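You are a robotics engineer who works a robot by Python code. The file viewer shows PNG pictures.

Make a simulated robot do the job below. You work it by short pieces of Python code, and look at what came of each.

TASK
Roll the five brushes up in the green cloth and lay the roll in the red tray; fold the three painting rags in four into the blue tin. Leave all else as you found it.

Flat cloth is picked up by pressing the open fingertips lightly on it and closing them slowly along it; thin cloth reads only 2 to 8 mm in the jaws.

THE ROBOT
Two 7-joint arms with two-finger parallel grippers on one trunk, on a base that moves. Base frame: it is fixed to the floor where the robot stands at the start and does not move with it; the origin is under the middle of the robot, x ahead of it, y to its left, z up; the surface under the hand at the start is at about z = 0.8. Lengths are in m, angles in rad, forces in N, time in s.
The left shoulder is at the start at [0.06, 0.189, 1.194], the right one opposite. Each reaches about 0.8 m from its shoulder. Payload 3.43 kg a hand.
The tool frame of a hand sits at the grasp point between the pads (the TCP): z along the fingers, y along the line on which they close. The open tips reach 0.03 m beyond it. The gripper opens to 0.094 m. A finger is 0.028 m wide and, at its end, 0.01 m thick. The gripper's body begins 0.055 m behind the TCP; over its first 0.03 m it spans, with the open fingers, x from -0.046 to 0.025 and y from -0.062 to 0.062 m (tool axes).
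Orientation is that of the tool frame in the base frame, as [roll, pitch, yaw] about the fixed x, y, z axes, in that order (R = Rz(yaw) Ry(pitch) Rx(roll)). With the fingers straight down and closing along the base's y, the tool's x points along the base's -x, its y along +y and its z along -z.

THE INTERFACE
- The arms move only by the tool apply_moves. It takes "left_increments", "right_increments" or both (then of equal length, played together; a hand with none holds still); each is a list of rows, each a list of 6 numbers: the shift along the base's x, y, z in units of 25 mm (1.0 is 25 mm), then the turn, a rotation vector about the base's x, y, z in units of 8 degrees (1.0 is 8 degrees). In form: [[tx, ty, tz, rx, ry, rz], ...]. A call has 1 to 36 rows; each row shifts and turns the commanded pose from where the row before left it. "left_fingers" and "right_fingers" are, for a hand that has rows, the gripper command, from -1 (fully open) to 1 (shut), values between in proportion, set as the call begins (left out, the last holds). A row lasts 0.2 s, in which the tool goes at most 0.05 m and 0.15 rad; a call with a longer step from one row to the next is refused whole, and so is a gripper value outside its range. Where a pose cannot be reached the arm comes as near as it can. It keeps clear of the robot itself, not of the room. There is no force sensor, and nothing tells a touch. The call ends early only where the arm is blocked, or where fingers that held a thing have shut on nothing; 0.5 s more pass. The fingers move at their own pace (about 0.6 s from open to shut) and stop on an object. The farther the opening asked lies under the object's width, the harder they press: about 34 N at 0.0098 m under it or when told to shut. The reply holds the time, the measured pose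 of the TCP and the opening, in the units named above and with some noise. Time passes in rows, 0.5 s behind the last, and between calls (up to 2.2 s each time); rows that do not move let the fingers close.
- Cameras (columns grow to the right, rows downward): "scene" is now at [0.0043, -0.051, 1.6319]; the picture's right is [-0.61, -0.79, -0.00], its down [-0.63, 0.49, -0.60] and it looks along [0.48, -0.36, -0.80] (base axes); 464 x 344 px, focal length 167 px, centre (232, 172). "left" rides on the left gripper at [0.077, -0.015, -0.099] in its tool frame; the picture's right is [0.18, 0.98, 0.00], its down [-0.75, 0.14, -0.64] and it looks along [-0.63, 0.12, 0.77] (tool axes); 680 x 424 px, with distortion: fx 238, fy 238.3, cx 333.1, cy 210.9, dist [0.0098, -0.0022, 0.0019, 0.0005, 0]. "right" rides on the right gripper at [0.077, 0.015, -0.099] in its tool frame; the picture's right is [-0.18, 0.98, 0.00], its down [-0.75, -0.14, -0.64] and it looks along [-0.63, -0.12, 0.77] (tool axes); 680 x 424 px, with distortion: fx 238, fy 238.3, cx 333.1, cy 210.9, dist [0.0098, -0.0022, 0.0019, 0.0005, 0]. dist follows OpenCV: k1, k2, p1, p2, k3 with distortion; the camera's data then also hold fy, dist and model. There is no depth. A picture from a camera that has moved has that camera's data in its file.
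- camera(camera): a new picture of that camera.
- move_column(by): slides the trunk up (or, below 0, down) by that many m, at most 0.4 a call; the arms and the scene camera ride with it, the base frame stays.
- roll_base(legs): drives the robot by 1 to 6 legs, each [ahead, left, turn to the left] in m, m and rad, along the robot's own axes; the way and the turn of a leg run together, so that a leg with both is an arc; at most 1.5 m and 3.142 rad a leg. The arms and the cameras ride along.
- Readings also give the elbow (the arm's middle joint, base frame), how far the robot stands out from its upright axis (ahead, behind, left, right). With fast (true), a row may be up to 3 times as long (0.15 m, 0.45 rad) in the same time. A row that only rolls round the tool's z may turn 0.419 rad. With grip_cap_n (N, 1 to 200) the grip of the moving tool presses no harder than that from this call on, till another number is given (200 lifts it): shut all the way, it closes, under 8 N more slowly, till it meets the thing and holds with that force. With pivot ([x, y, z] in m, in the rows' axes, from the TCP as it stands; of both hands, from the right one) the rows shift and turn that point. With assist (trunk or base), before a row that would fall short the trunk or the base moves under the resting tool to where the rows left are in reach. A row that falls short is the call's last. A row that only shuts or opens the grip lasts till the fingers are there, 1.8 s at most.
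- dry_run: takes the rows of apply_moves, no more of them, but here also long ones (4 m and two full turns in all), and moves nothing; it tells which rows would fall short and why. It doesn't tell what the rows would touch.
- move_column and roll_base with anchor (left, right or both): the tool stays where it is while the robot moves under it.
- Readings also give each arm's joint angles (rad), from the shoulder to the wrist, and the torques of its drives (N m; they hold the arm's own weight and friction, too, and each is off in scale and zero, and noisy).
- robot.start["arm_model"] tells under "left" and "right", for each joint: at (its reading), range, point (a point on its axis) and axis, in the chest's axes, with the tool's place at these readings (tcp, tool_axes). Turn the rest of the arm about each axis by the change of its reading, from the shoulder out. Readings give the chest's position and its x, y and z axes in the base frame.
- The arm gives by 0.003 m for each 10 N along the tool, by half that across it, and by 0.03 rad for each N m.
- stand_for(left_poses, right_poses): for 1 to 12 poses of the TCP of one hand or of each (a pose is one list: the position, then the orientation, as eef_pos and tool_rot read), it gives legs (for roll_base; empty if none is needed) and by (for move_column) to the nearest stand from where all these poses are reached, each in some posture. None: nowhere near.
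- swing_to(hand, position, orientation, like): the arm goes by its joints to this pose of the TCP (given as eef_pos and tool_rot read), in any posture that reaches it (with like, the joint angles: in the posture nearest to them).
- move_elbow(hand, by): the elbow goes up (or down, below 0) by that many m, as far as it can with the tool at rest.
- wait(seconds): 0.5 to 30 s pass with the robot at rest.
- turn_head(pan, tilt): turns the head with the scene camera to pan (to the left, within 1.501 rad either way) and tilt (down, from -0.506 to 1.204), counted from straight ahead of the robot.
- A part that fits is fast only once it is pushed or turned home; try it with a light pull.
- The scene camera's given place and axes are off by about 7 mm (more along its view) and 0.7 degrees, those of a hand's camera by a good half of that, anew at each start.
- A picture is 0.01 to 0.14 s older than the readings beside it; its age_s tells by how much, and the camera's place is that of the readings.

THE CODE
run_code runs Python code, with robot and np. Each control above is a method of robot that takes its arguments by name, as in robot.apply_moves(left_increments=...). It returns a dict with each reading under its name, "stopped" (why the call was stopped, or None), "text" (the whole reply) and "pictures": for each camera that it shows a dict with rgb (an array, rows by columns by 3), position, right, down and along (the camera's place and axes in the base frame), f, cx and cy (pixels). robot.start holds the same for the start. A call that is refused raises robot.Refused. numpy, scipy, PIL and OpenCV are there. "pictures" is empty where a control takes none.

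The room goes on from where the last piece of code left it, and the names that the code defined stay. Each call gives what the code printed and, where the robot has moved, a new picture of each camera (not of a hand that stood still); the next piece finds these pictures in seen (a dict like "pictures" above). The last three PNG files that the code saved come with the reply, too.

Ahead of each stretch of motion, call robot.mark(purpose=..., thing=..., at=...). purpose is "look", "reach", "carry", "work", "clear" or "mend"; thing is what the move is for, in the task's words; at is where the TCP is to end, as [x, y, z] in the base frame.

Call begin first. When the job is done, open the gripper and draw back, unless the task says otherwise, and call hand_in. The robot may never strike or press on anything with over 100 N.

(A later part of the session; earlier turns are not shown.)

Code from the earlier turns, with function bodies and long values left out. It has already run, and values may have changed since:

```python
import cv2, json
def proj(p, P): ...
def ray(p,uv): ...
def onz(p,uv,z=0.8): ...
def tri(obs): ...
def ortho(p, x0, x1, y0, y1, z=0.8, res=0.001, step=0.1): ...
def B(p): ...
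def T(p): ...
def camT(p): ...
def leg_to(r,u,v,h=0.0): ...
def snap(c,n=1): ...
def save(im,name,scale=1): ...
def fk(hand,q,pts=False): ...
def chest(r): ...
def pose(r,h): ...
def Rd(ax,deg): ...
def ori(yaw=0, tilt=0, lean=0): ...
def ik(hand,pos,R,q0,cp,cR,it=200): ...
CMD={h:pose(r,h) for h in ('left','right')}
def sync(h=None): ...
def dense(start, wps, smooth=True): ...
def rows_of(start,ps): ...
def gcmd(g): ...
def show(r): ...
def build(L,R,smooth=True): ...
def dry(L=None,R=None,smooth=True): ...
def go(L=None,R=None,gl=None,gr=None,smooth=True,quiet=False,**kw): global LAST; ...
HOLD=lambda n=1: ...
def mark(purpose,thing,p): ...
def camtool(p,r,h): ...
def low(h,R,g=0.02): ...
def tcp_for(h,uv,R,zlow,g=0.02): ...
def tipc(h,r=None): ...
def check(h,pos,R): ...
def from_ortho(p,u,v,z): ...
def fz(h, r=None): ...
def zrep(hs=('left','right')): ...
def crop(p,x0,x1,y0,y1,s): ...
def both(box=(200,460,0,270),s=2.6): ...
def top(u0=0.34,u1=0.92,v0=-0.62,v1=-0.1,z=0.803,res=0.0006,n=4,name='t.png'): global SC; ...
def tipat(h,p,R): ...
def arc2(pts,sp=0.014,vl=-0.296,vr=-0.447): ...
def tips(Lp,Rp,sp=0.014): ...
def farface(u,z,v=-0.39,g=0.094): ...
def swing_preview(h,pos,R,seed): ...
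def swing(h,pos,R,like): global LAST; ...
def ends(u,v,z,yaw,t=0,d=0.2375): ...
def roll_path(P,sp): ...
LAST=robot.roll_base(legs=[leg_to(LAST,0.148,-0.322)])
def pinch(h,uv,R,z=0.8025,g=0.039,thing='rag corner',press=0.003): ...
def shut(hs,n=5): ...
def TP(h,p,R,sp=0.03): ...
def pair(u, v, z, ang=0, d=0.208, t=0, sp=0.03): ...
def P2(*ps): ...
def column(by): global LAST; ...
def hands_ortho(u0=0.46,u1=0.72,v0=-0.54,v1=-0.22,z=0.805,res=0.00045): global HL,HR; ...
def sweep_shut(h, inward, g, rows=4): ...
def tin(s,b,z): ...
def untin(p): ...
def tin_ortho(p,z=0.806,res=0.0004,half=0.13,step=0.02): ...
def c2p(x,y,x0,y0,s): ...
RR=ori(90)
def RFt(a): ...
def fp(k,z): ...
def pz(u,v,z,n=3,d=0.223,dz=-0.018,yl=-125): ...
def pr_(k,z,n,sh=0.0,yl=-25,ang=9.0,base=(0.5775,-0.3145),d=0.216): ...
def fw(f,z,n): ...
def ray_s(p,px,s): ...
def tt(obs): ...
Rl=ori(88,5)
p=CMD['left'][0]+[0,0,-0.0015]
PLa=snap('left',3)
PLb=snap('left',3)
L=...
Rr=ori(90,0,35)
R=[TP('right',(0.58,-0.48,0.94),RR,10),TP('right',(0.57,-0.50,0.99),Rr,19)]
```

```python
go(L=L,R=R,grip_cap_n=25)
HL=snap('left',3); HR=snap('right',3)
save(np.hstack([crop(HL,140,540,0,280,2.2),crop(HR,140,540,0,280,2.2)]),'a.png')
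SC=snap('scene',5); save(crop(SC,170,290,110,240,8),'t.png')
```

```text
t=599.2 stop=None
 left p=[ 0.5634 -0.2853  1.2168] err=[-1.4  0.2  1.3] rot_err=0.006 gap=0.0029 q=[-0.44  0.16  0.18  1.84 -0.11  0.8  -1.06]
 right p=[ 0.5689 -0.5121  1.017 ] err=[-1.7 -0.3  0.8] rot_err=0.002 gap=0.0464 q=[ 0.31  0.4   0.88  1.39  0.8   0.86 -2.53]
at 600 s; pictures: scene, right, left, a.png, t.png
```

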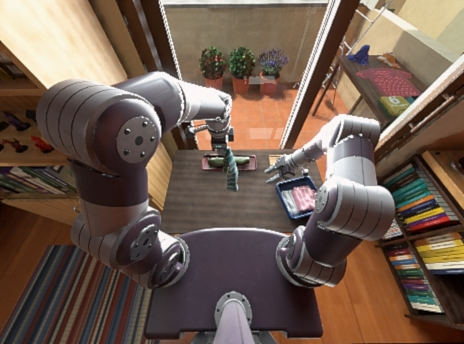

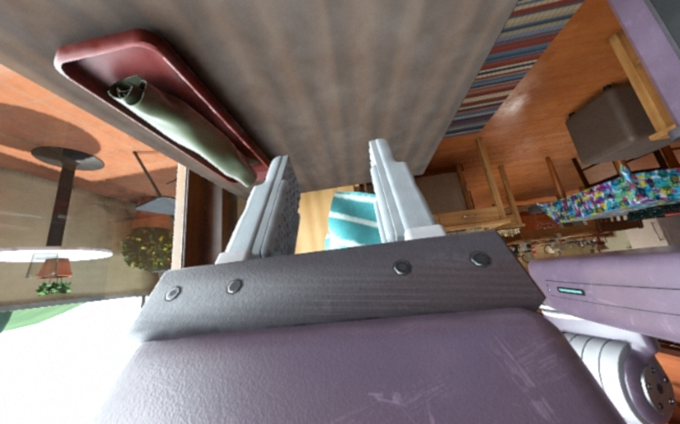

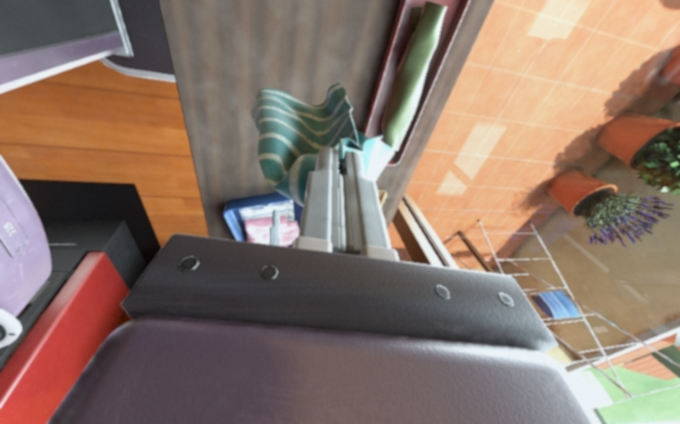

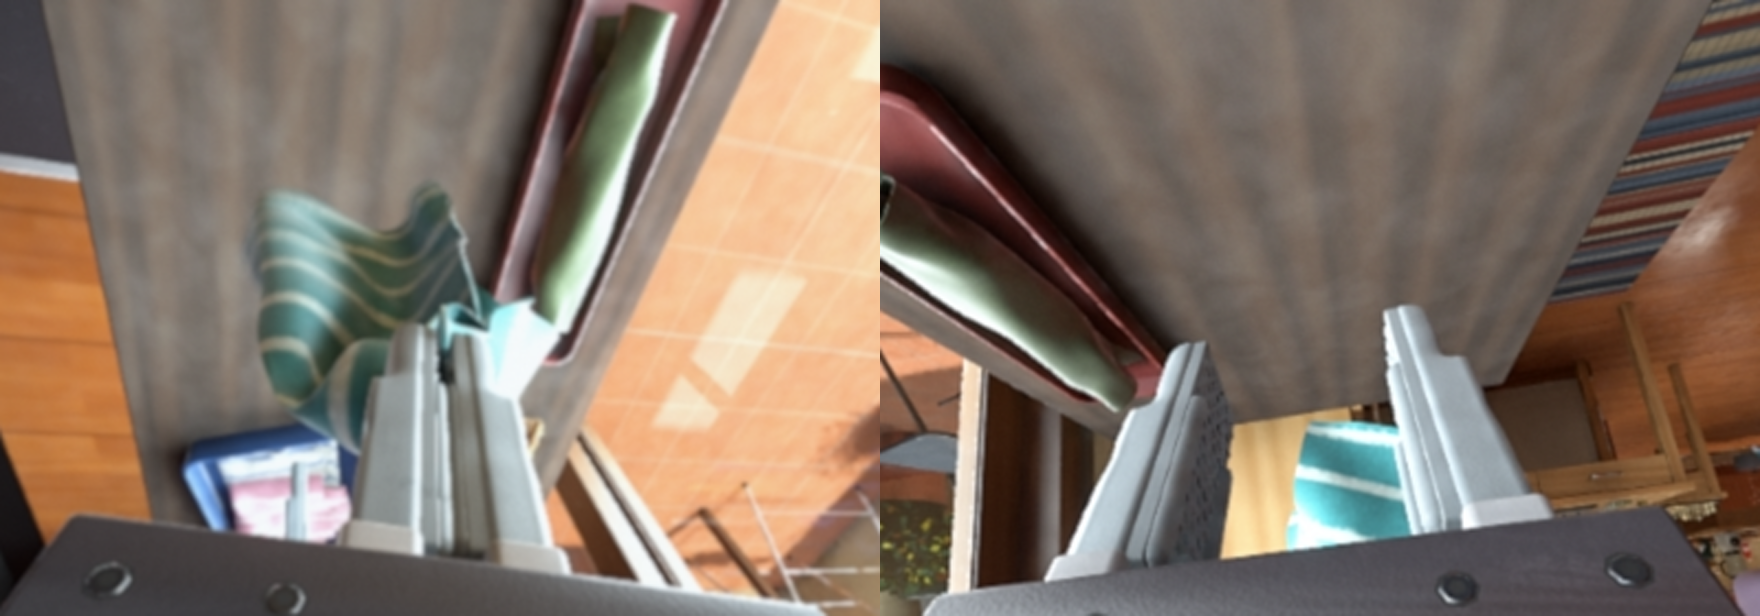

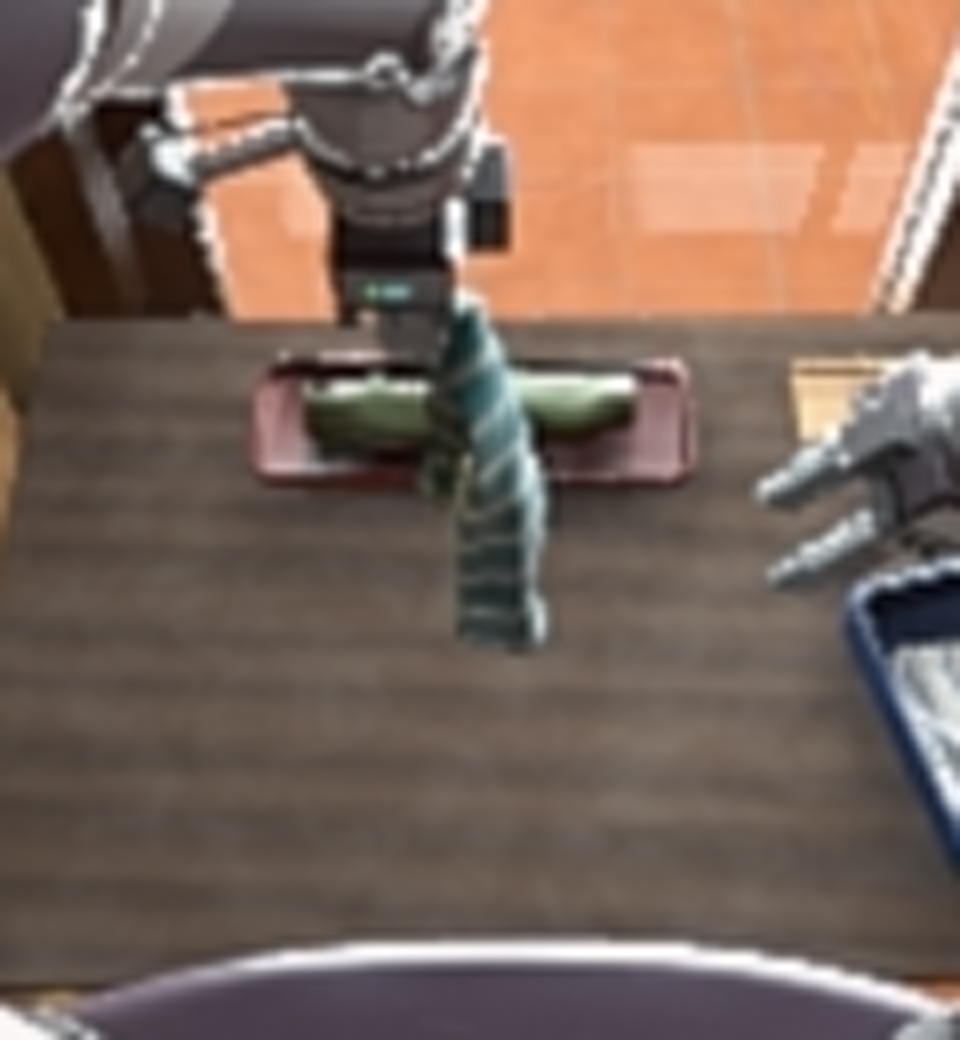

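```python
HL=snap('left',8)
im=crop(HL,240,420,70,220,7); save((255*(im/255.)**0.9).astype(np.uint8),'a.png')
SC=snap('scene',12); im=crop(SC,210,255,135,200,16); save((255*np.clip(im/200.,0,1)**0.8).astype(np.uint8),'t.png')
print(np.round(HL['position'],3),np.round(SC['position'],3),np.round(HR['position'],3))
```

```text
[ 0.532 -0.209  1.312] [ 0.164 -0.326  1.684] [ 0.555 -0.633  1.054]
at 600 s; pictures: a.png, t.png
```

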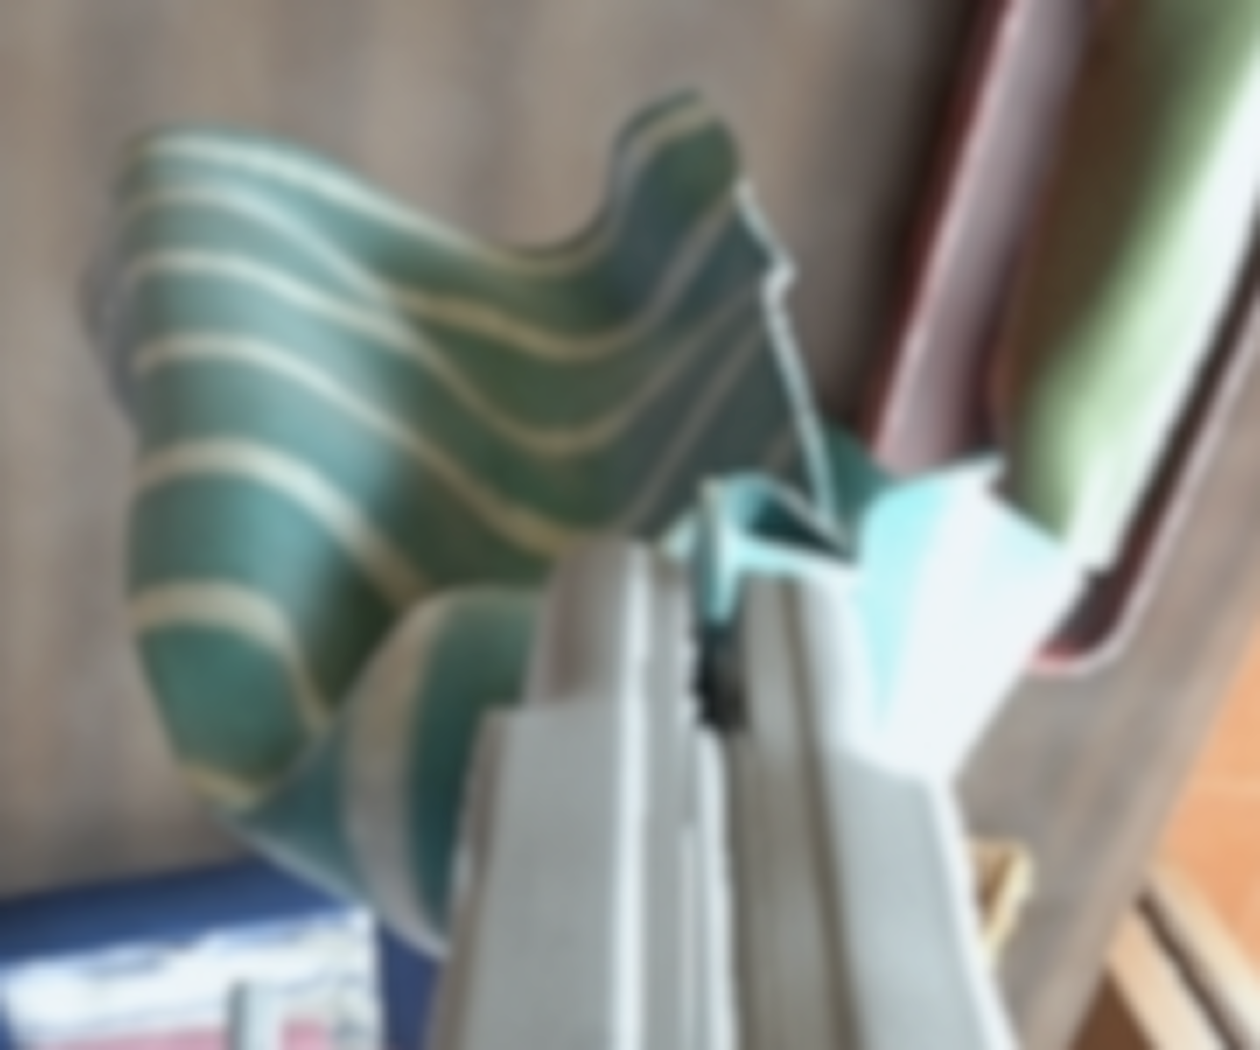

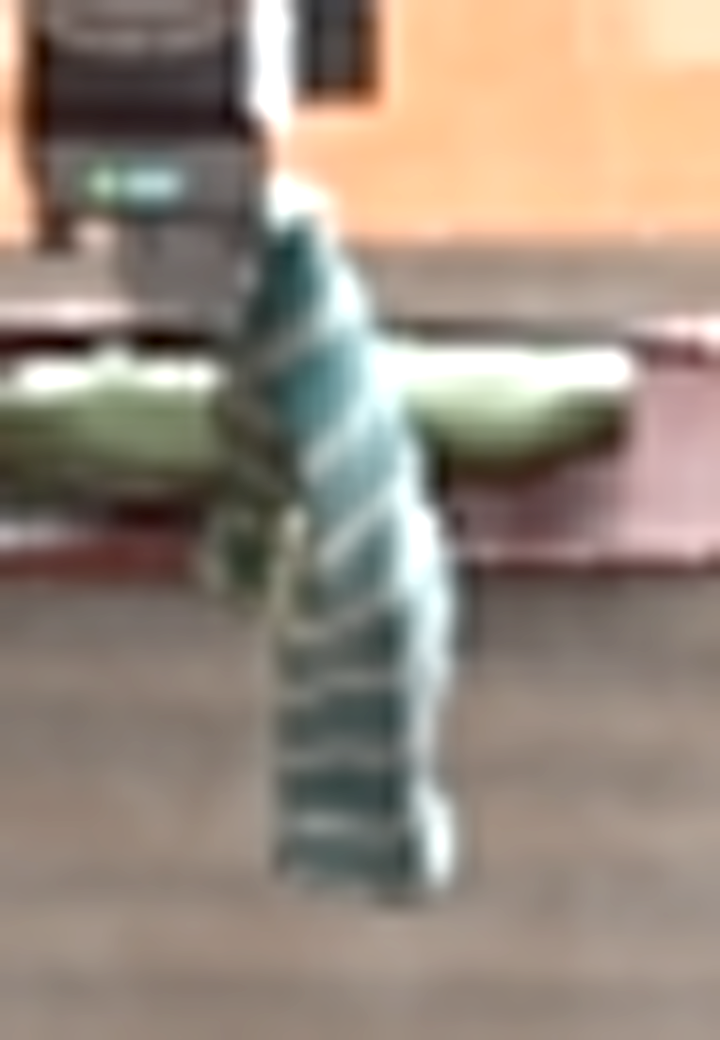

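```python
HR=snap('right',6)
im=crop(HR,270,410,150,270,8); save(im,'a.png')
def on_v(p,px,v):
    d=ray(p,px); t=(v-p['position'][1])/d[1]; return np.round(p['position']+t*d,3)
for px in [(335,192),(372,194),(328,245)]:
    print(px,[on_v(HR,np.array(px,float),v) for v in (-0.34,-0.28)])
for nm,xy in [('nearL',(170,130)),('far',(700,95)),('kink',(790,270)),('mid',(540,250)),('nearR',(85,300))]:
    px=c2p(*xy,240,70,7); print(nm,[np.round(onz(HL,px,z),3) for z in (0.83,0.92,1.0,1.05)])
for nm,xy in [('botL',(280,880)),('botR',(440,890)),('farlobe',(235,590))]:
    px=c2p(*xy,210,135,16); print(nm,[np.round(onz(SC,px,z),3) for z in (0.83,0.92,1.0,1.05)])
```

```text
(335, 192) [array([ 0.586, -0.34 ,  0.948]), array([ 0.592, -0.28 ,  0.926])]
(372, 194) [array([ 0.539, -0.34 ,  0.958]), array([ 0.536, -0.28 ,  0.939])]
(328, 245) [array([ 0.602, -0.34 ,  1.016]), array([ 0.612, -0.28 ,  1.008])]
nearL [array([ 0.512, -0.333,  0.83 ]), array([ 0.516, -0.31 ,  0.92 ]), array([ 0.52 , -0.289,  1.   ]), array([ 0.522, -0.276,  1.05 ])]
far [array([ 0.648, -0.304,  0.83 ]), array([ 0.627, -0.287,  0.92 ]), array([ 0.607, -0.271,  1.   ]), array([ 0.595, -0.261,  1.05 ])]
kink [array([ 0.684, -0.345,  0.83 ]), array([ 0.655, -0.32 ,  0.92 ]), array([ 0.63 , -0.297,  1.   ]), array([ 0.615, -0.283,  1.05 ])]
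mid [array([ 0.611, -0.349,  0.83 ]), array([ 0.597, -0.323,  0.92 ]), array([ 0.584, -0.3  ,  1.   ]), array([ 0.575, -0.285,  1.05 ])]
nearR [array([ 0.491, -0.379,  0.83 ]), array([ 0.498, -0.347,  0.92 ]), array([ 0.505, -0.319,  1.   ]), array([ 0.51 , -0.301,  1.05 ])]
botL [array([ 0.591, -0.298,  0.83 ]), array([ 0.546, -0.301,  0.92 ]), array([ 0.506, -0.304,  1.   ]), array([ 0.481, -0.305,  1.05 ])]
botR [array([ 0.587, -0.355,  0.83 ]), array([ 0.542, -0.352,  0.92 ]), array([ 0.502, -0.349,  1.   ]), array([ 0.478, -0.347,  1.05 ])]
farlobe [array([ 0.713, -0.279,  0.83 ]), array([ 0.655, -0.284,  0.92 ]), array([ 0.604, -0.289,  1.   ]), array([ 0.572, -0.291,  1.05 ])]
at 600 s; pictures: a.png
```

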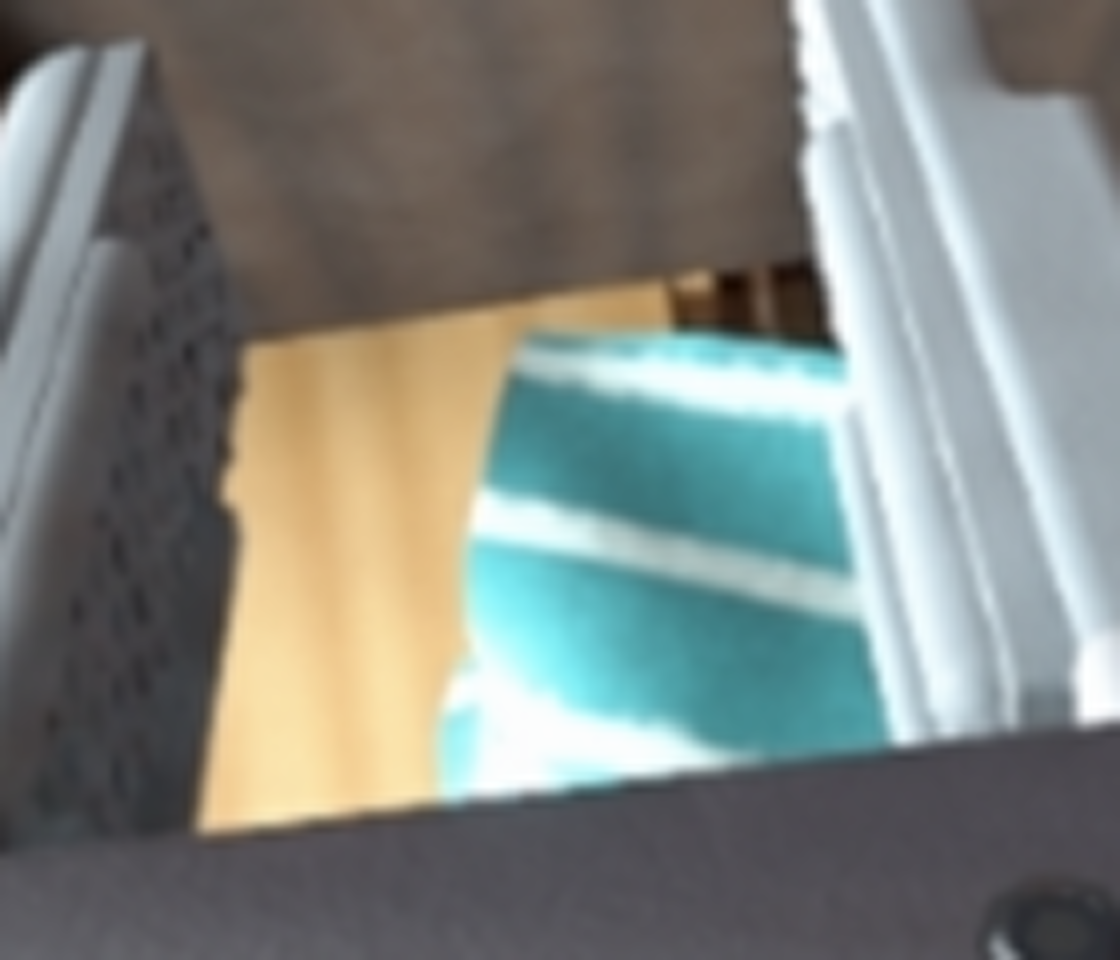

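```python
Rq=ori(-102,0)
mark('work','teal rag',(0.395,-0.32,0.85))
L=[TP('left',(0.65,-0.31,1.12),ori(-98,8),0.022),TP('left',(0.69,-0.32,1.06),ori(-102,5),0.016),TP('left',(0.675,-0.32,1.03),ori(-102,4),0.014),TP('left',(0.61,-0.32,0.98),ori(-102,2),0.02),TP('left',(0.52,-0.32,0.915),Rq,0.022),TP('left',(0.44,-0.32,0.87),Rq,0.02),TP('left',(0.395,-0.32,0.85),Rq,0.016)]
R=[TP('right',(0.60,-0.54,0.97),ori(90,0,10),12),TP('right',(0.62,-0.52,0.95),RR,10)]
dry(L=L,R=R)
print(check('left',L[-1][0],Rq))
```

```text
35 every row is in reach
(array([-0.8 ,  0.48,  1.12,  1.54, -0.13, -0.  , -0.85]), np.float64(0.0003))
at 600 s; pictures: scene
```

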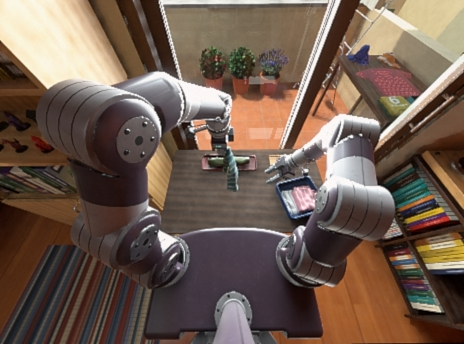

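```python
L=[TP('left',(0.65,-0.31,1.12),ori(-98,8),0.022),TP('left',(0.69,-0.32,1.06),ori(-102,5),0.016),TP('left',(0.675,-0.32,1.03),ori(-102,4),0.014),TP('left',(0.61,-0.32,0.98),ori(-102,0),0.02),TP('left',(0.52,-0.32,0.915),ori(-102,-4),0.022),TP('left',(0.44,-0.32,0.87),ori(-102,-8),0.02),TP('left',(0.40,-0.32,0.85),ori(-102,-10),0.016)]
go(L=L,R=R,grip_cap_n=25)
HR=snap('right',4); HL=snap('left',3)
save(np.hstack([ortho(HL,0.36,0.76,-0.52,-0.16,z=0.808,res=0.0005,step=0.04),ortho(HR,0.36,0.76,-0.52,-0.16,z=0.808,res=0.0005,step=0.04)]),'a.png')
top(0.34,0.8,-0.6,-0.1,res=0.0006)
```

```text
t=607.2 stop=None
 left p=[ 0.4008 -0.3255  0.8762] err=[-2.  -0.2  0.3] rot_err=0.006 gap=0.0029 q=[-0.69  0.66  0.86  1.6   0.64  0.18 -1.72]
 right p=[ 0.6195 -0.5155  0.9791] err=[-1.1 -0.8  0.8] rot_err=0.005 gap=0.0464 q=[ 0.    0.54  0.72  1.35  0.    0.52 -1.57]
at 607 s; pictures: scene, right, left, a.png, t.png
```

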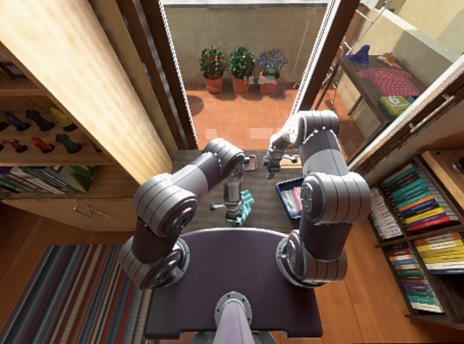

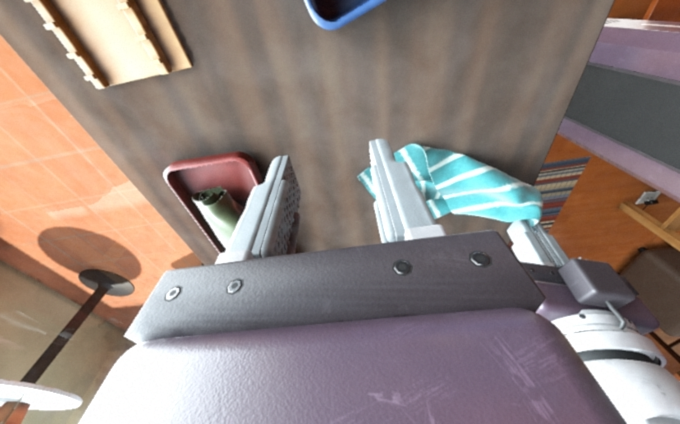

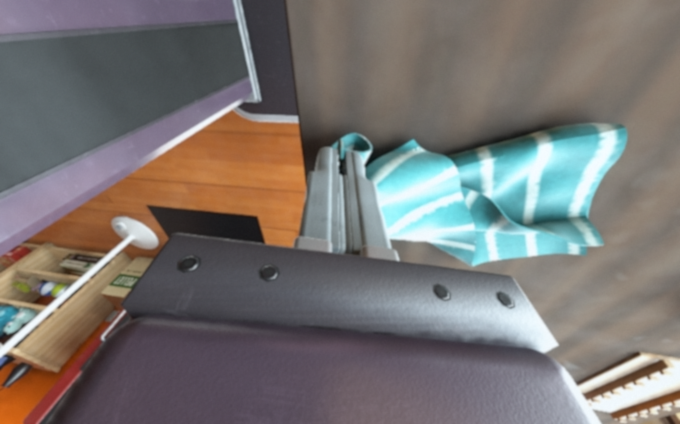

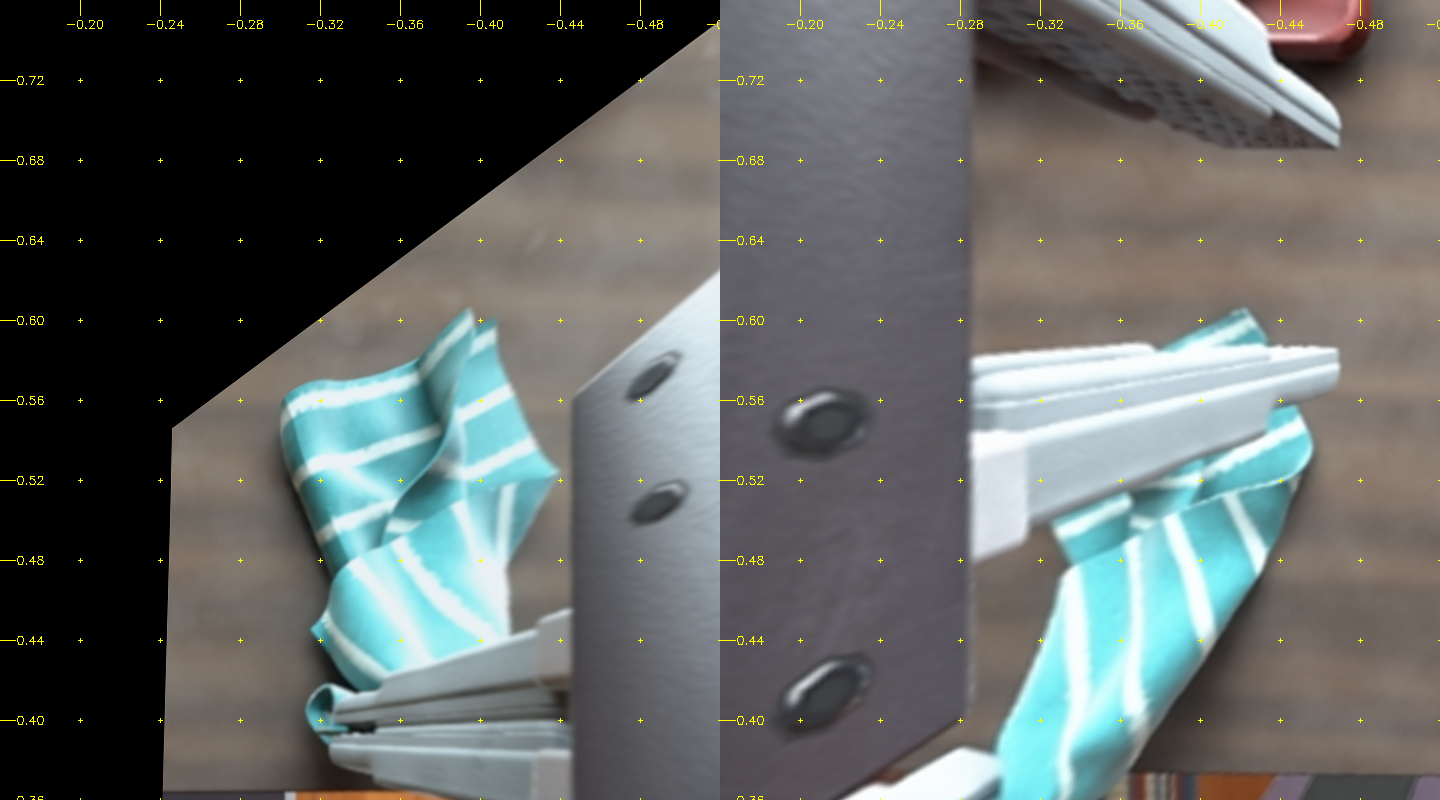

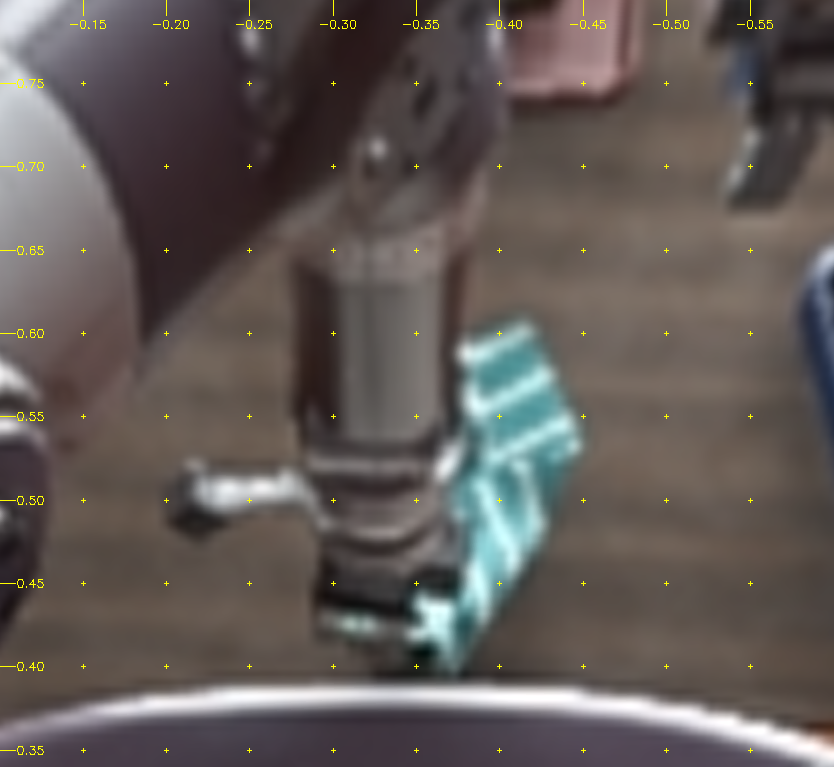

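```python
mark('clear','teal rag',(0.43,-0.31,0.90))
go(L=HOLD(2),gl=0.046,grip_cap_n=200,quiet=True)
mark('reach','teal rag',(0.575,-0.365,0.875))
L=[TP('left',(0.42,-0.31,0.895),ori(-95,-6),4),TP('left',(0.48,-0.31,0.915),ori(-30,-2),9),TP('left',(0.54,-0.34,0.90),ori(40,0),9),TP('left',(0.575,-0.365,0.875),ori(100,0),8)]
R=[TP('right',(0.62,-0.59,0.96),RR,12)]
print(check('left',L[-1][0],L[-1][1]))
go(L=L,R=R)
HL=snap('left',4)
save(ortho(HL,0.40,0.68,-0.50,-0.26,z=0.808,res=0.0003,step=0.02),'a.png')
```

```text
(array([-0.58,  1.29, -0.33,  2.  , -0.98,  0.07, -2.97]), np.float64(0.0346))
t=614.6 stop=None
 left p=[ 0.5723 -0.3591  0.9023] err=[-2.4  0.3  1.3] rot_err=0.009 gap=0.0461 q=[-0.55  1.2  -0.09  1.7  -0.    0.33  2.31]
 right p=[ 0.6184 -0.5856  0.9881] err=[-2.2 -0.9 -0.2] rot_err=0.005 gap=0.0464 q=[ 0.17  0.52  0.75  1.31  0.    0.56 -1.74]
at 615 s; pictures: scene, right, left, a.png
```

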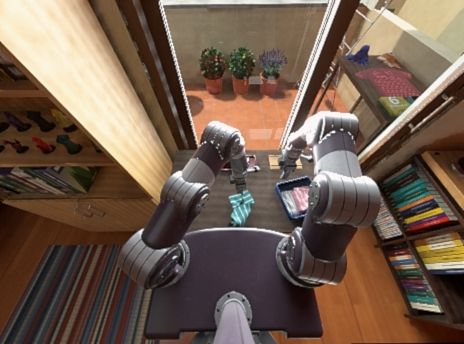

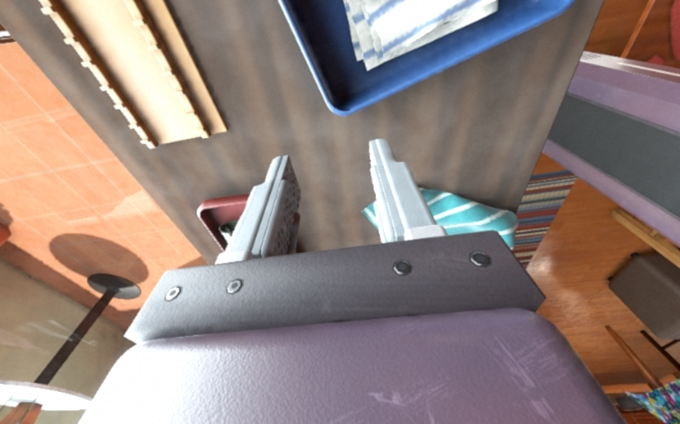

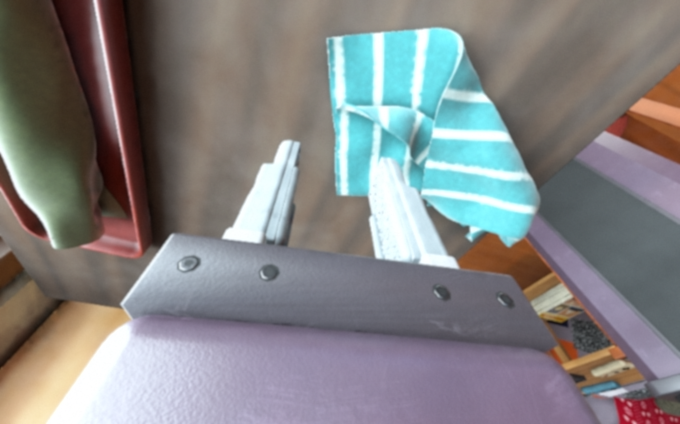

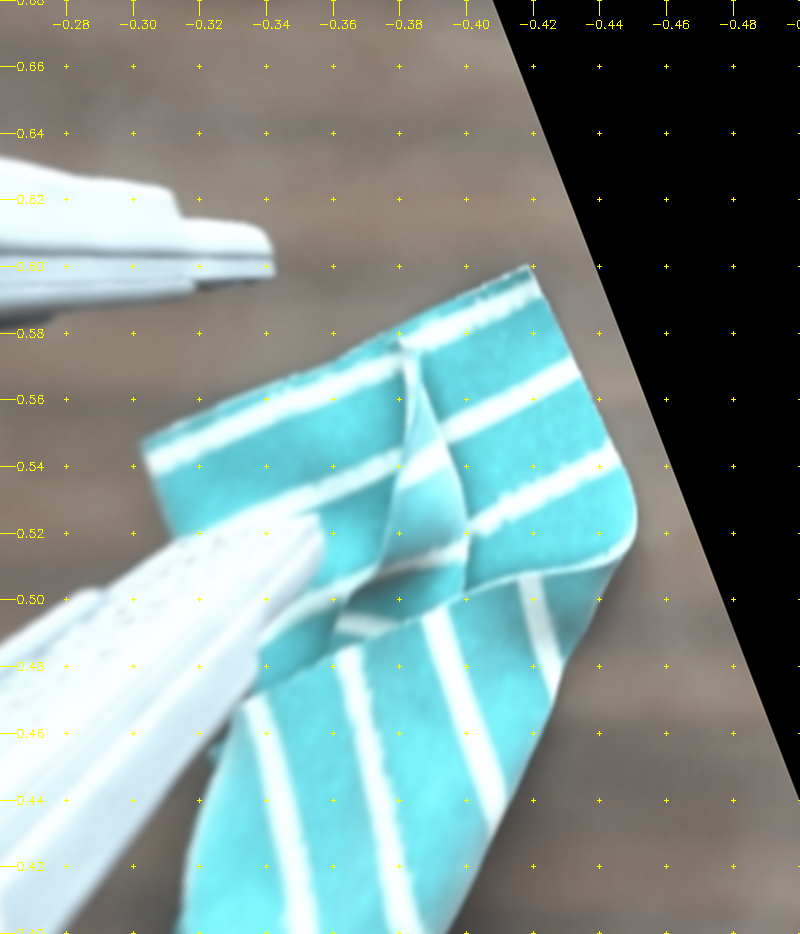

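```python
RD=ori(114.5)
p=tcp_for('left',(0.5645,-0.374),RD,0.8075,0.034)
mark('reach','teal rag',p)
go(L=[(p+[0,0,0.03],RD,0.012),(p,RD,0.008)],gl=0.034)
zrep(['left'])
HL=snap('left',4); im=crop(HL,230,450,50,260,5); save((255*(im/255.)**1.4).astype(np.uint8),'a.png')
```

```text
t=616.6 stop=None
 left p=[ 0.5606 -0.3685  0.8345] err=[-2.3  0.2  1. ] rot_err=0.008 gap=0.0342 q=[-0.58  1.37 -0.05  1.56  0.    0.26  2.58]
 right p=[ 0.6185 -0.5856  0.9881] err=[-2.1 -0.9 -0.2] rot_err=0.005 gap=0.0464 q=[ 0.17  0.52  0.75  1.31  0.    0.56 -1.74]
left low cmd 0.8075 meas 0.8083 (array([-0.42, -0.27, -0.1 ]), array([-12.96,  -6.31,  -1.17]))
at 617 s; pictures: scene, left, a.png
```

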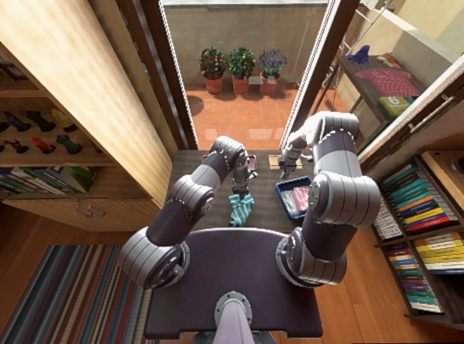

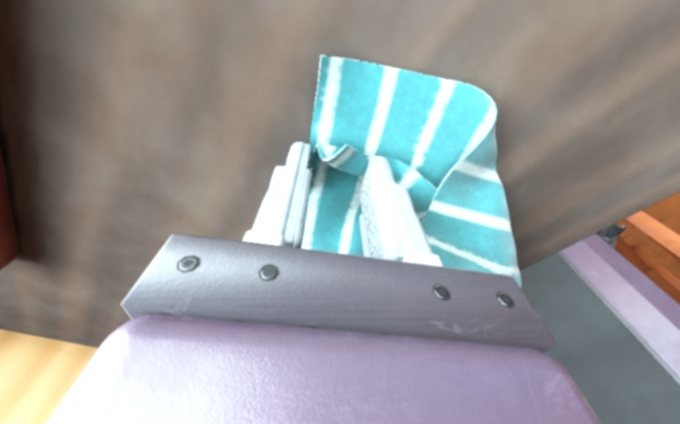

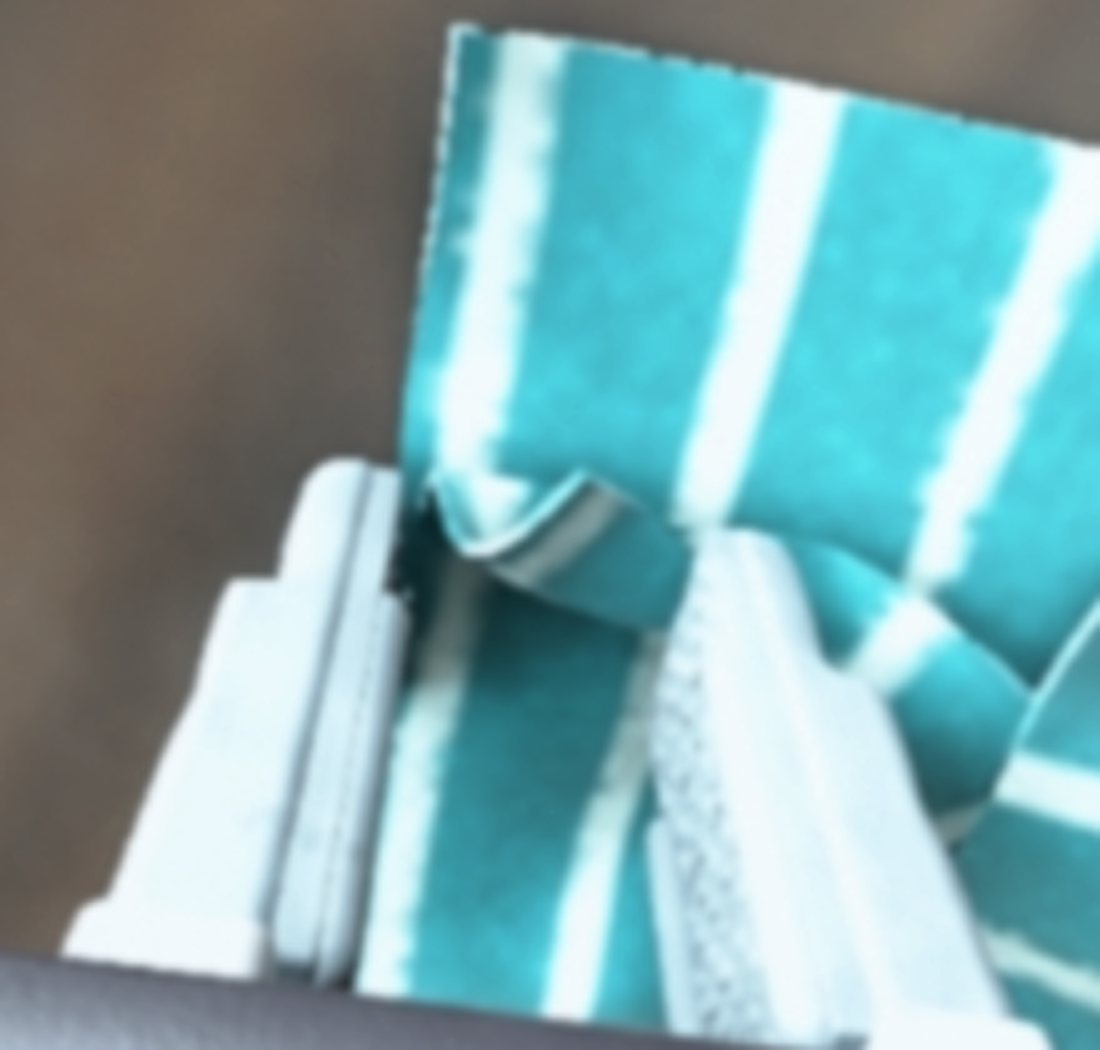

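```python
shut(['left'],5)
HLa=snap('left',3)
mark('work','teal rag',(0.57,-0.345,0.865))
if LAST['left_finger_gap']>0.001:
    go(L=[TP('left',(0.566,-0.368,0.83),RD,0.008),TP('left',(0.565,-0.345,0.865),RD,0.012)])
HL=snap('left',4); im=np.hstack([crop(HLa,230,450,50,260,4),crop(HL,230,450,50,260,4)]); save((255*(im/255.)**1.4).astype(np.uint8),'a.png')
```

```text
t=620.4 stop=None
 left p=[ 0.5604 -0.3687  0.8349] err=[-2.5  0.   1.4] rot_err=0.006 gap=0.0022 q=[-0.58  1.36 -0.05  1.57  0.02  0.26  2.56]
 right p=[ 0.6185 -0.5856  0.9881] err=[-2.1 -0.9 -0.2] rot_err=0.005 gap=0.0464 q=[ 0.17  0.52  0.75  1.31  0.    0.56 -1.74]
t=622.4 stop=None
 left p=[ 0.5609 -0.3392  0.8919] err=[-2.5  0.5  0.9] rot_err=0.008 gap=0.0022 q=[-0.52  1.17 -0.02  1.75  0.03  0.25  2.49]
 right p=[ 0.6186 -0.5855  0.9881] err=[-2.  -0.8 -0.2] rot_err=0.005 gap=0.0464 q=[ 0.17  0.52  0.75  1.31  0.    0.56 -1.74]
at 622 s; pictures: scene, left, a.png
```

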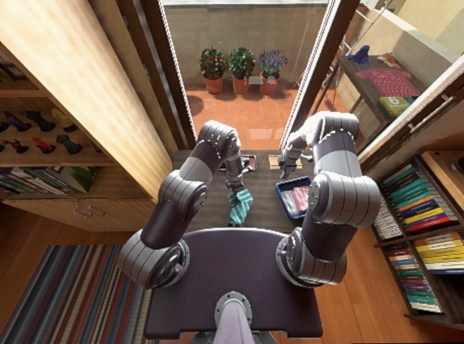

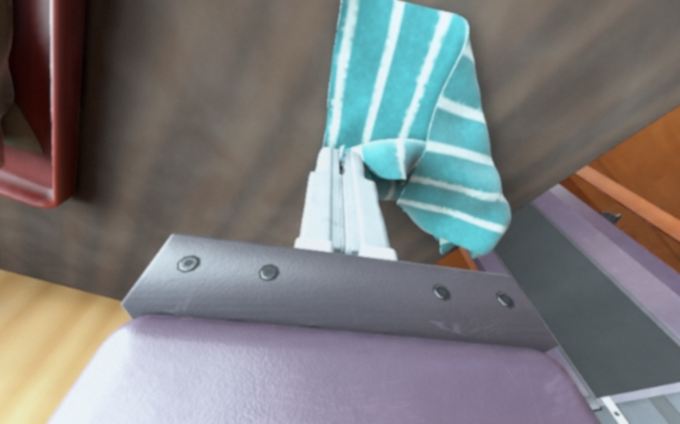

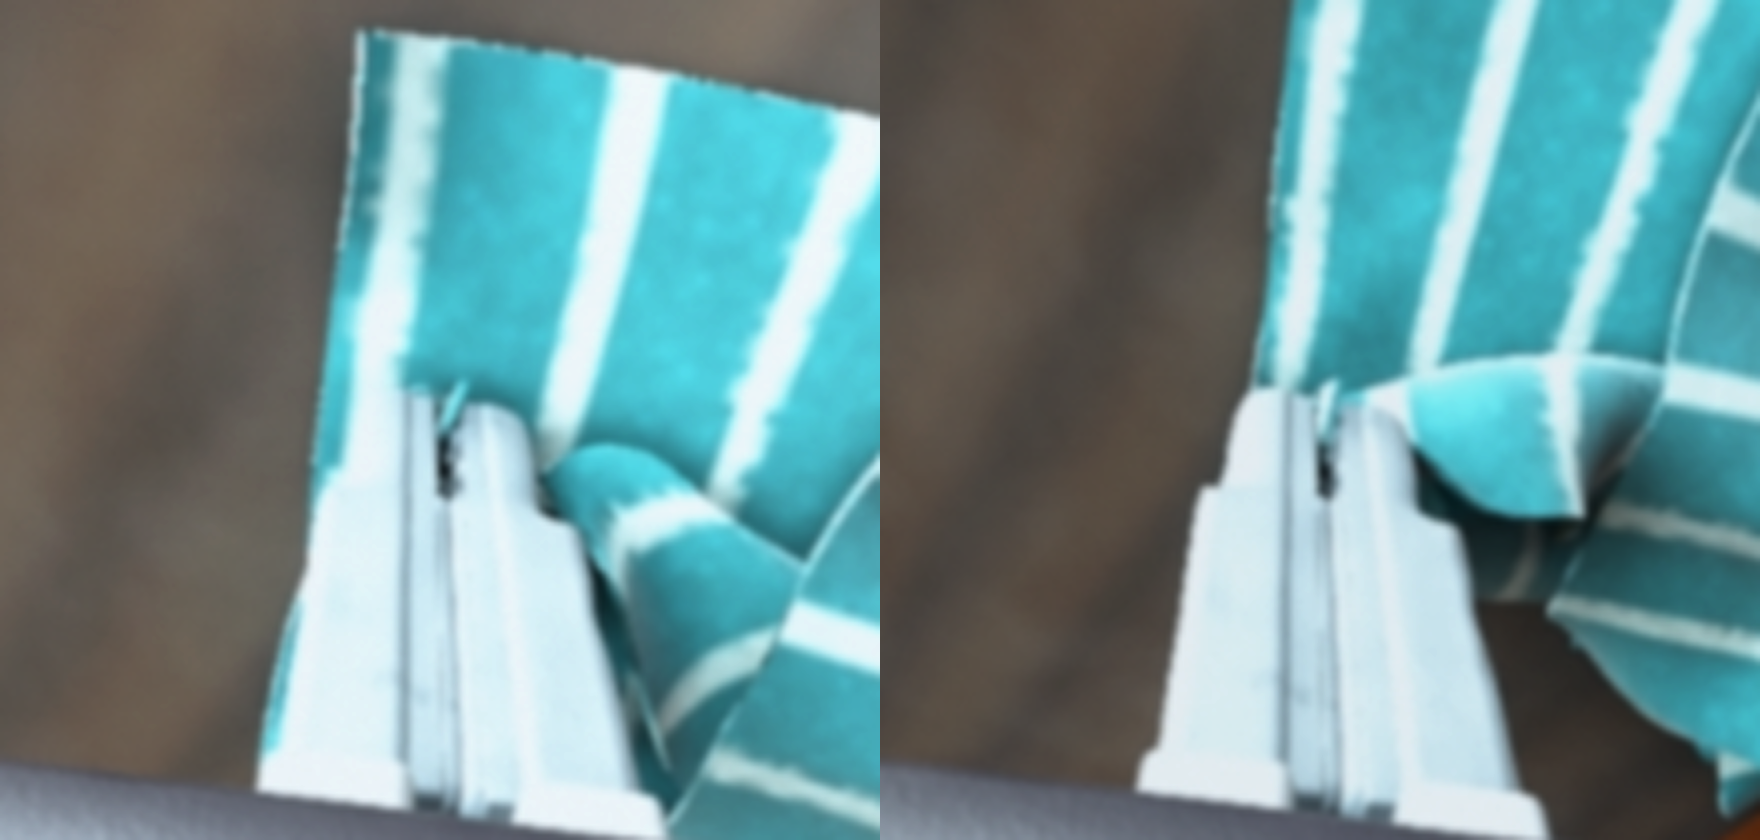

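```python
RC=ori(114.5)
mark('reach','teal rag',(0.563,-0.413,0.85))
L=[TP('left',(0.555,-0.315,0.885),ori(55),8),TP('left',(0.54,-0.28,0.89),ori(-5),8),TP('left',(0.53,-0.255,0.88),ori(-66),8)]
R=[TP('right',(0.61,-0.56,0.945),ori(95),8),TP('right',(0.58,-0.47,0.90),ori(108),8),TP('right',(0.563,-0.415,0.85),RC,8)]
go(L=L,R=R,gr=0.046)
hands_ortho(0.44,0.66,-0.50,-0.22,res=0.00035)
```

```text
t=628.1 stop=None
 left p=[ 0.5293 -0.2602  0.9077] err=[-2.3  0.1  1.7] rot_err=0.008 gap=0.0022 q=[-0.37  0.99  0.13  1.96 -0.05  0.07 -0.73]
 right p=[ 0.5591 -0.4097  0.8787] err=[-2.3  0.2  0.4] rot_err=0.003 gap=0.0464 q=[-0.29  0.71  0.89  1.28 -0.01  0.26 -1.7 ]
at 628 s; pictures: scene, right, left, a.png
```

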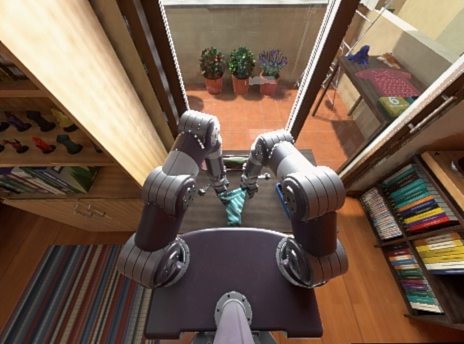

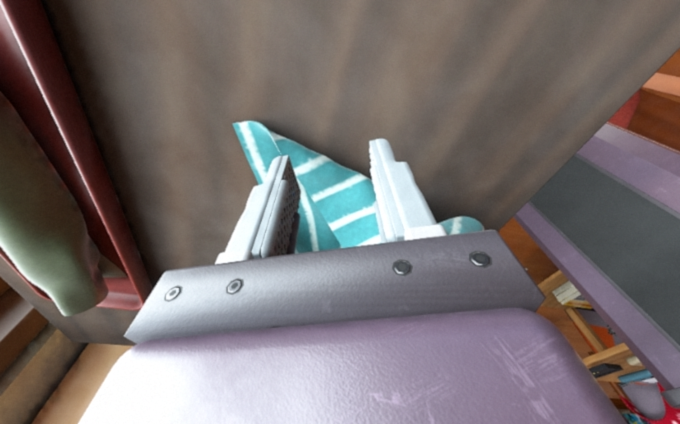

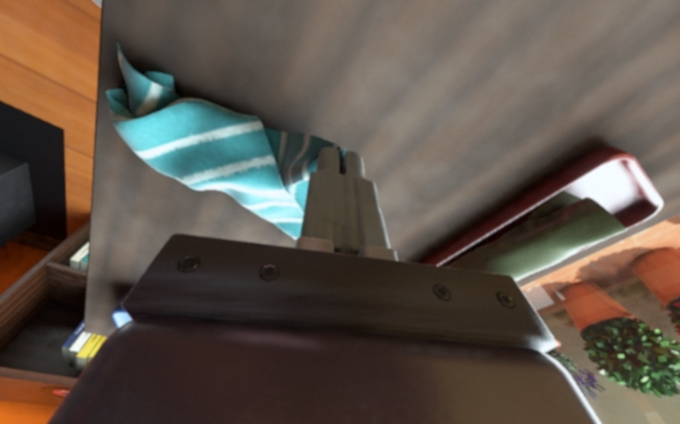

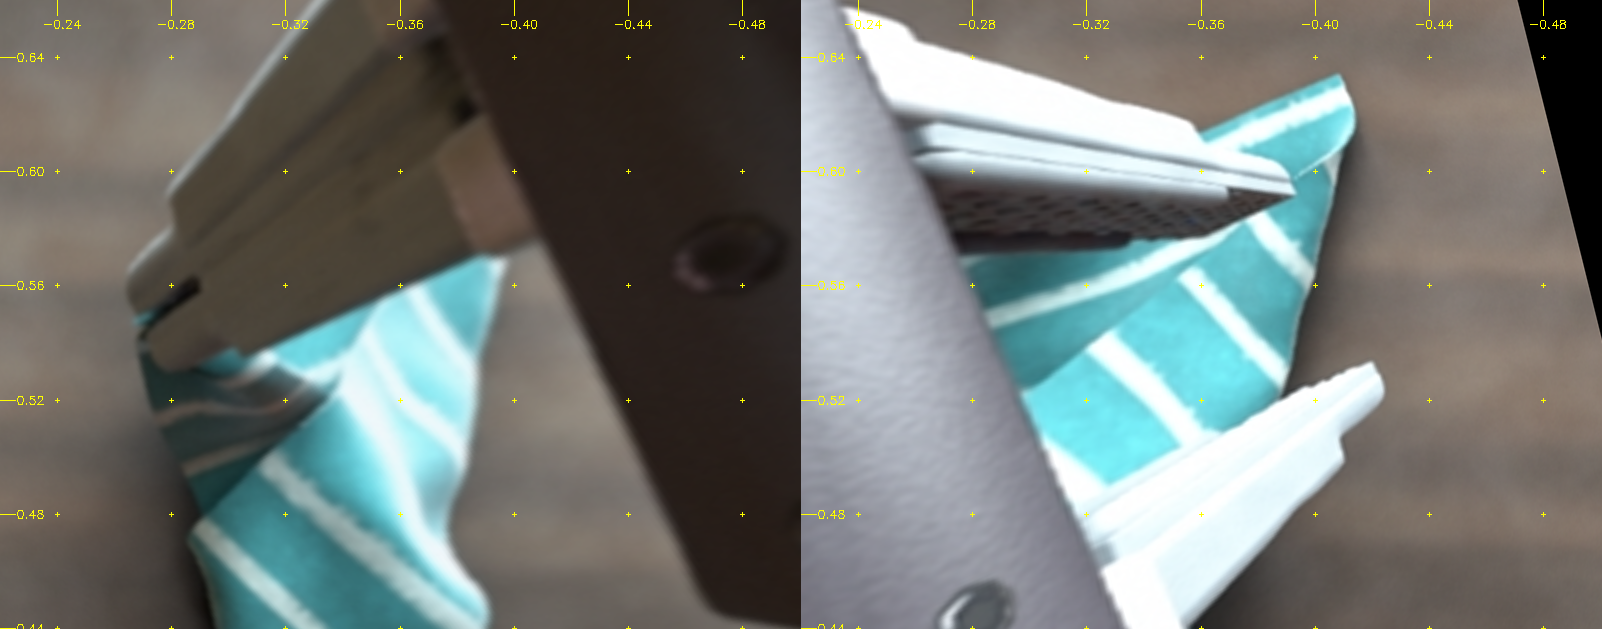

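```python
RC=ori(116)
mark('reach','teal rag',(0.615,-0.395,0.832))
go(R=[TP('right',(0.617,-0.395,0.832),RC,0.014)],gr=0.03)
HR=snap('right',4)
im=crop(HR,220,440,50,260,3.5)
save(np.hstack([cv2.resize(ortho(HR,0.54,0.68,-0.46,-0.32,z=0.805,res=0.0002,step=0.02),(735,735)),(255*(im/255.)**1.3).astype(np.uint8)]),'a.png')
print(np.round(HR['position'],3))
```

```text
t=629.9 stop=None
 left p=[ 0.5292 -0.2603  0.9077] err=[-2.4  0.   1.7] rot_err=0.010 gap=0.0022 q=[-0.37  0.99  0.13  1.96 -0.04  0.07 -0.73]
 right p=[ 0.6129 -0.3899  0.861 ] err=[-2.4  0.1  0.7] rot_err=0.005 gap=0.0288 q=[-0.3   0.93  0.74  1.06 -0.01  0.42 -1.72]
[ 0.634 -0.466  0.961]
at 630 s; pictures: scene, right, a.png
```

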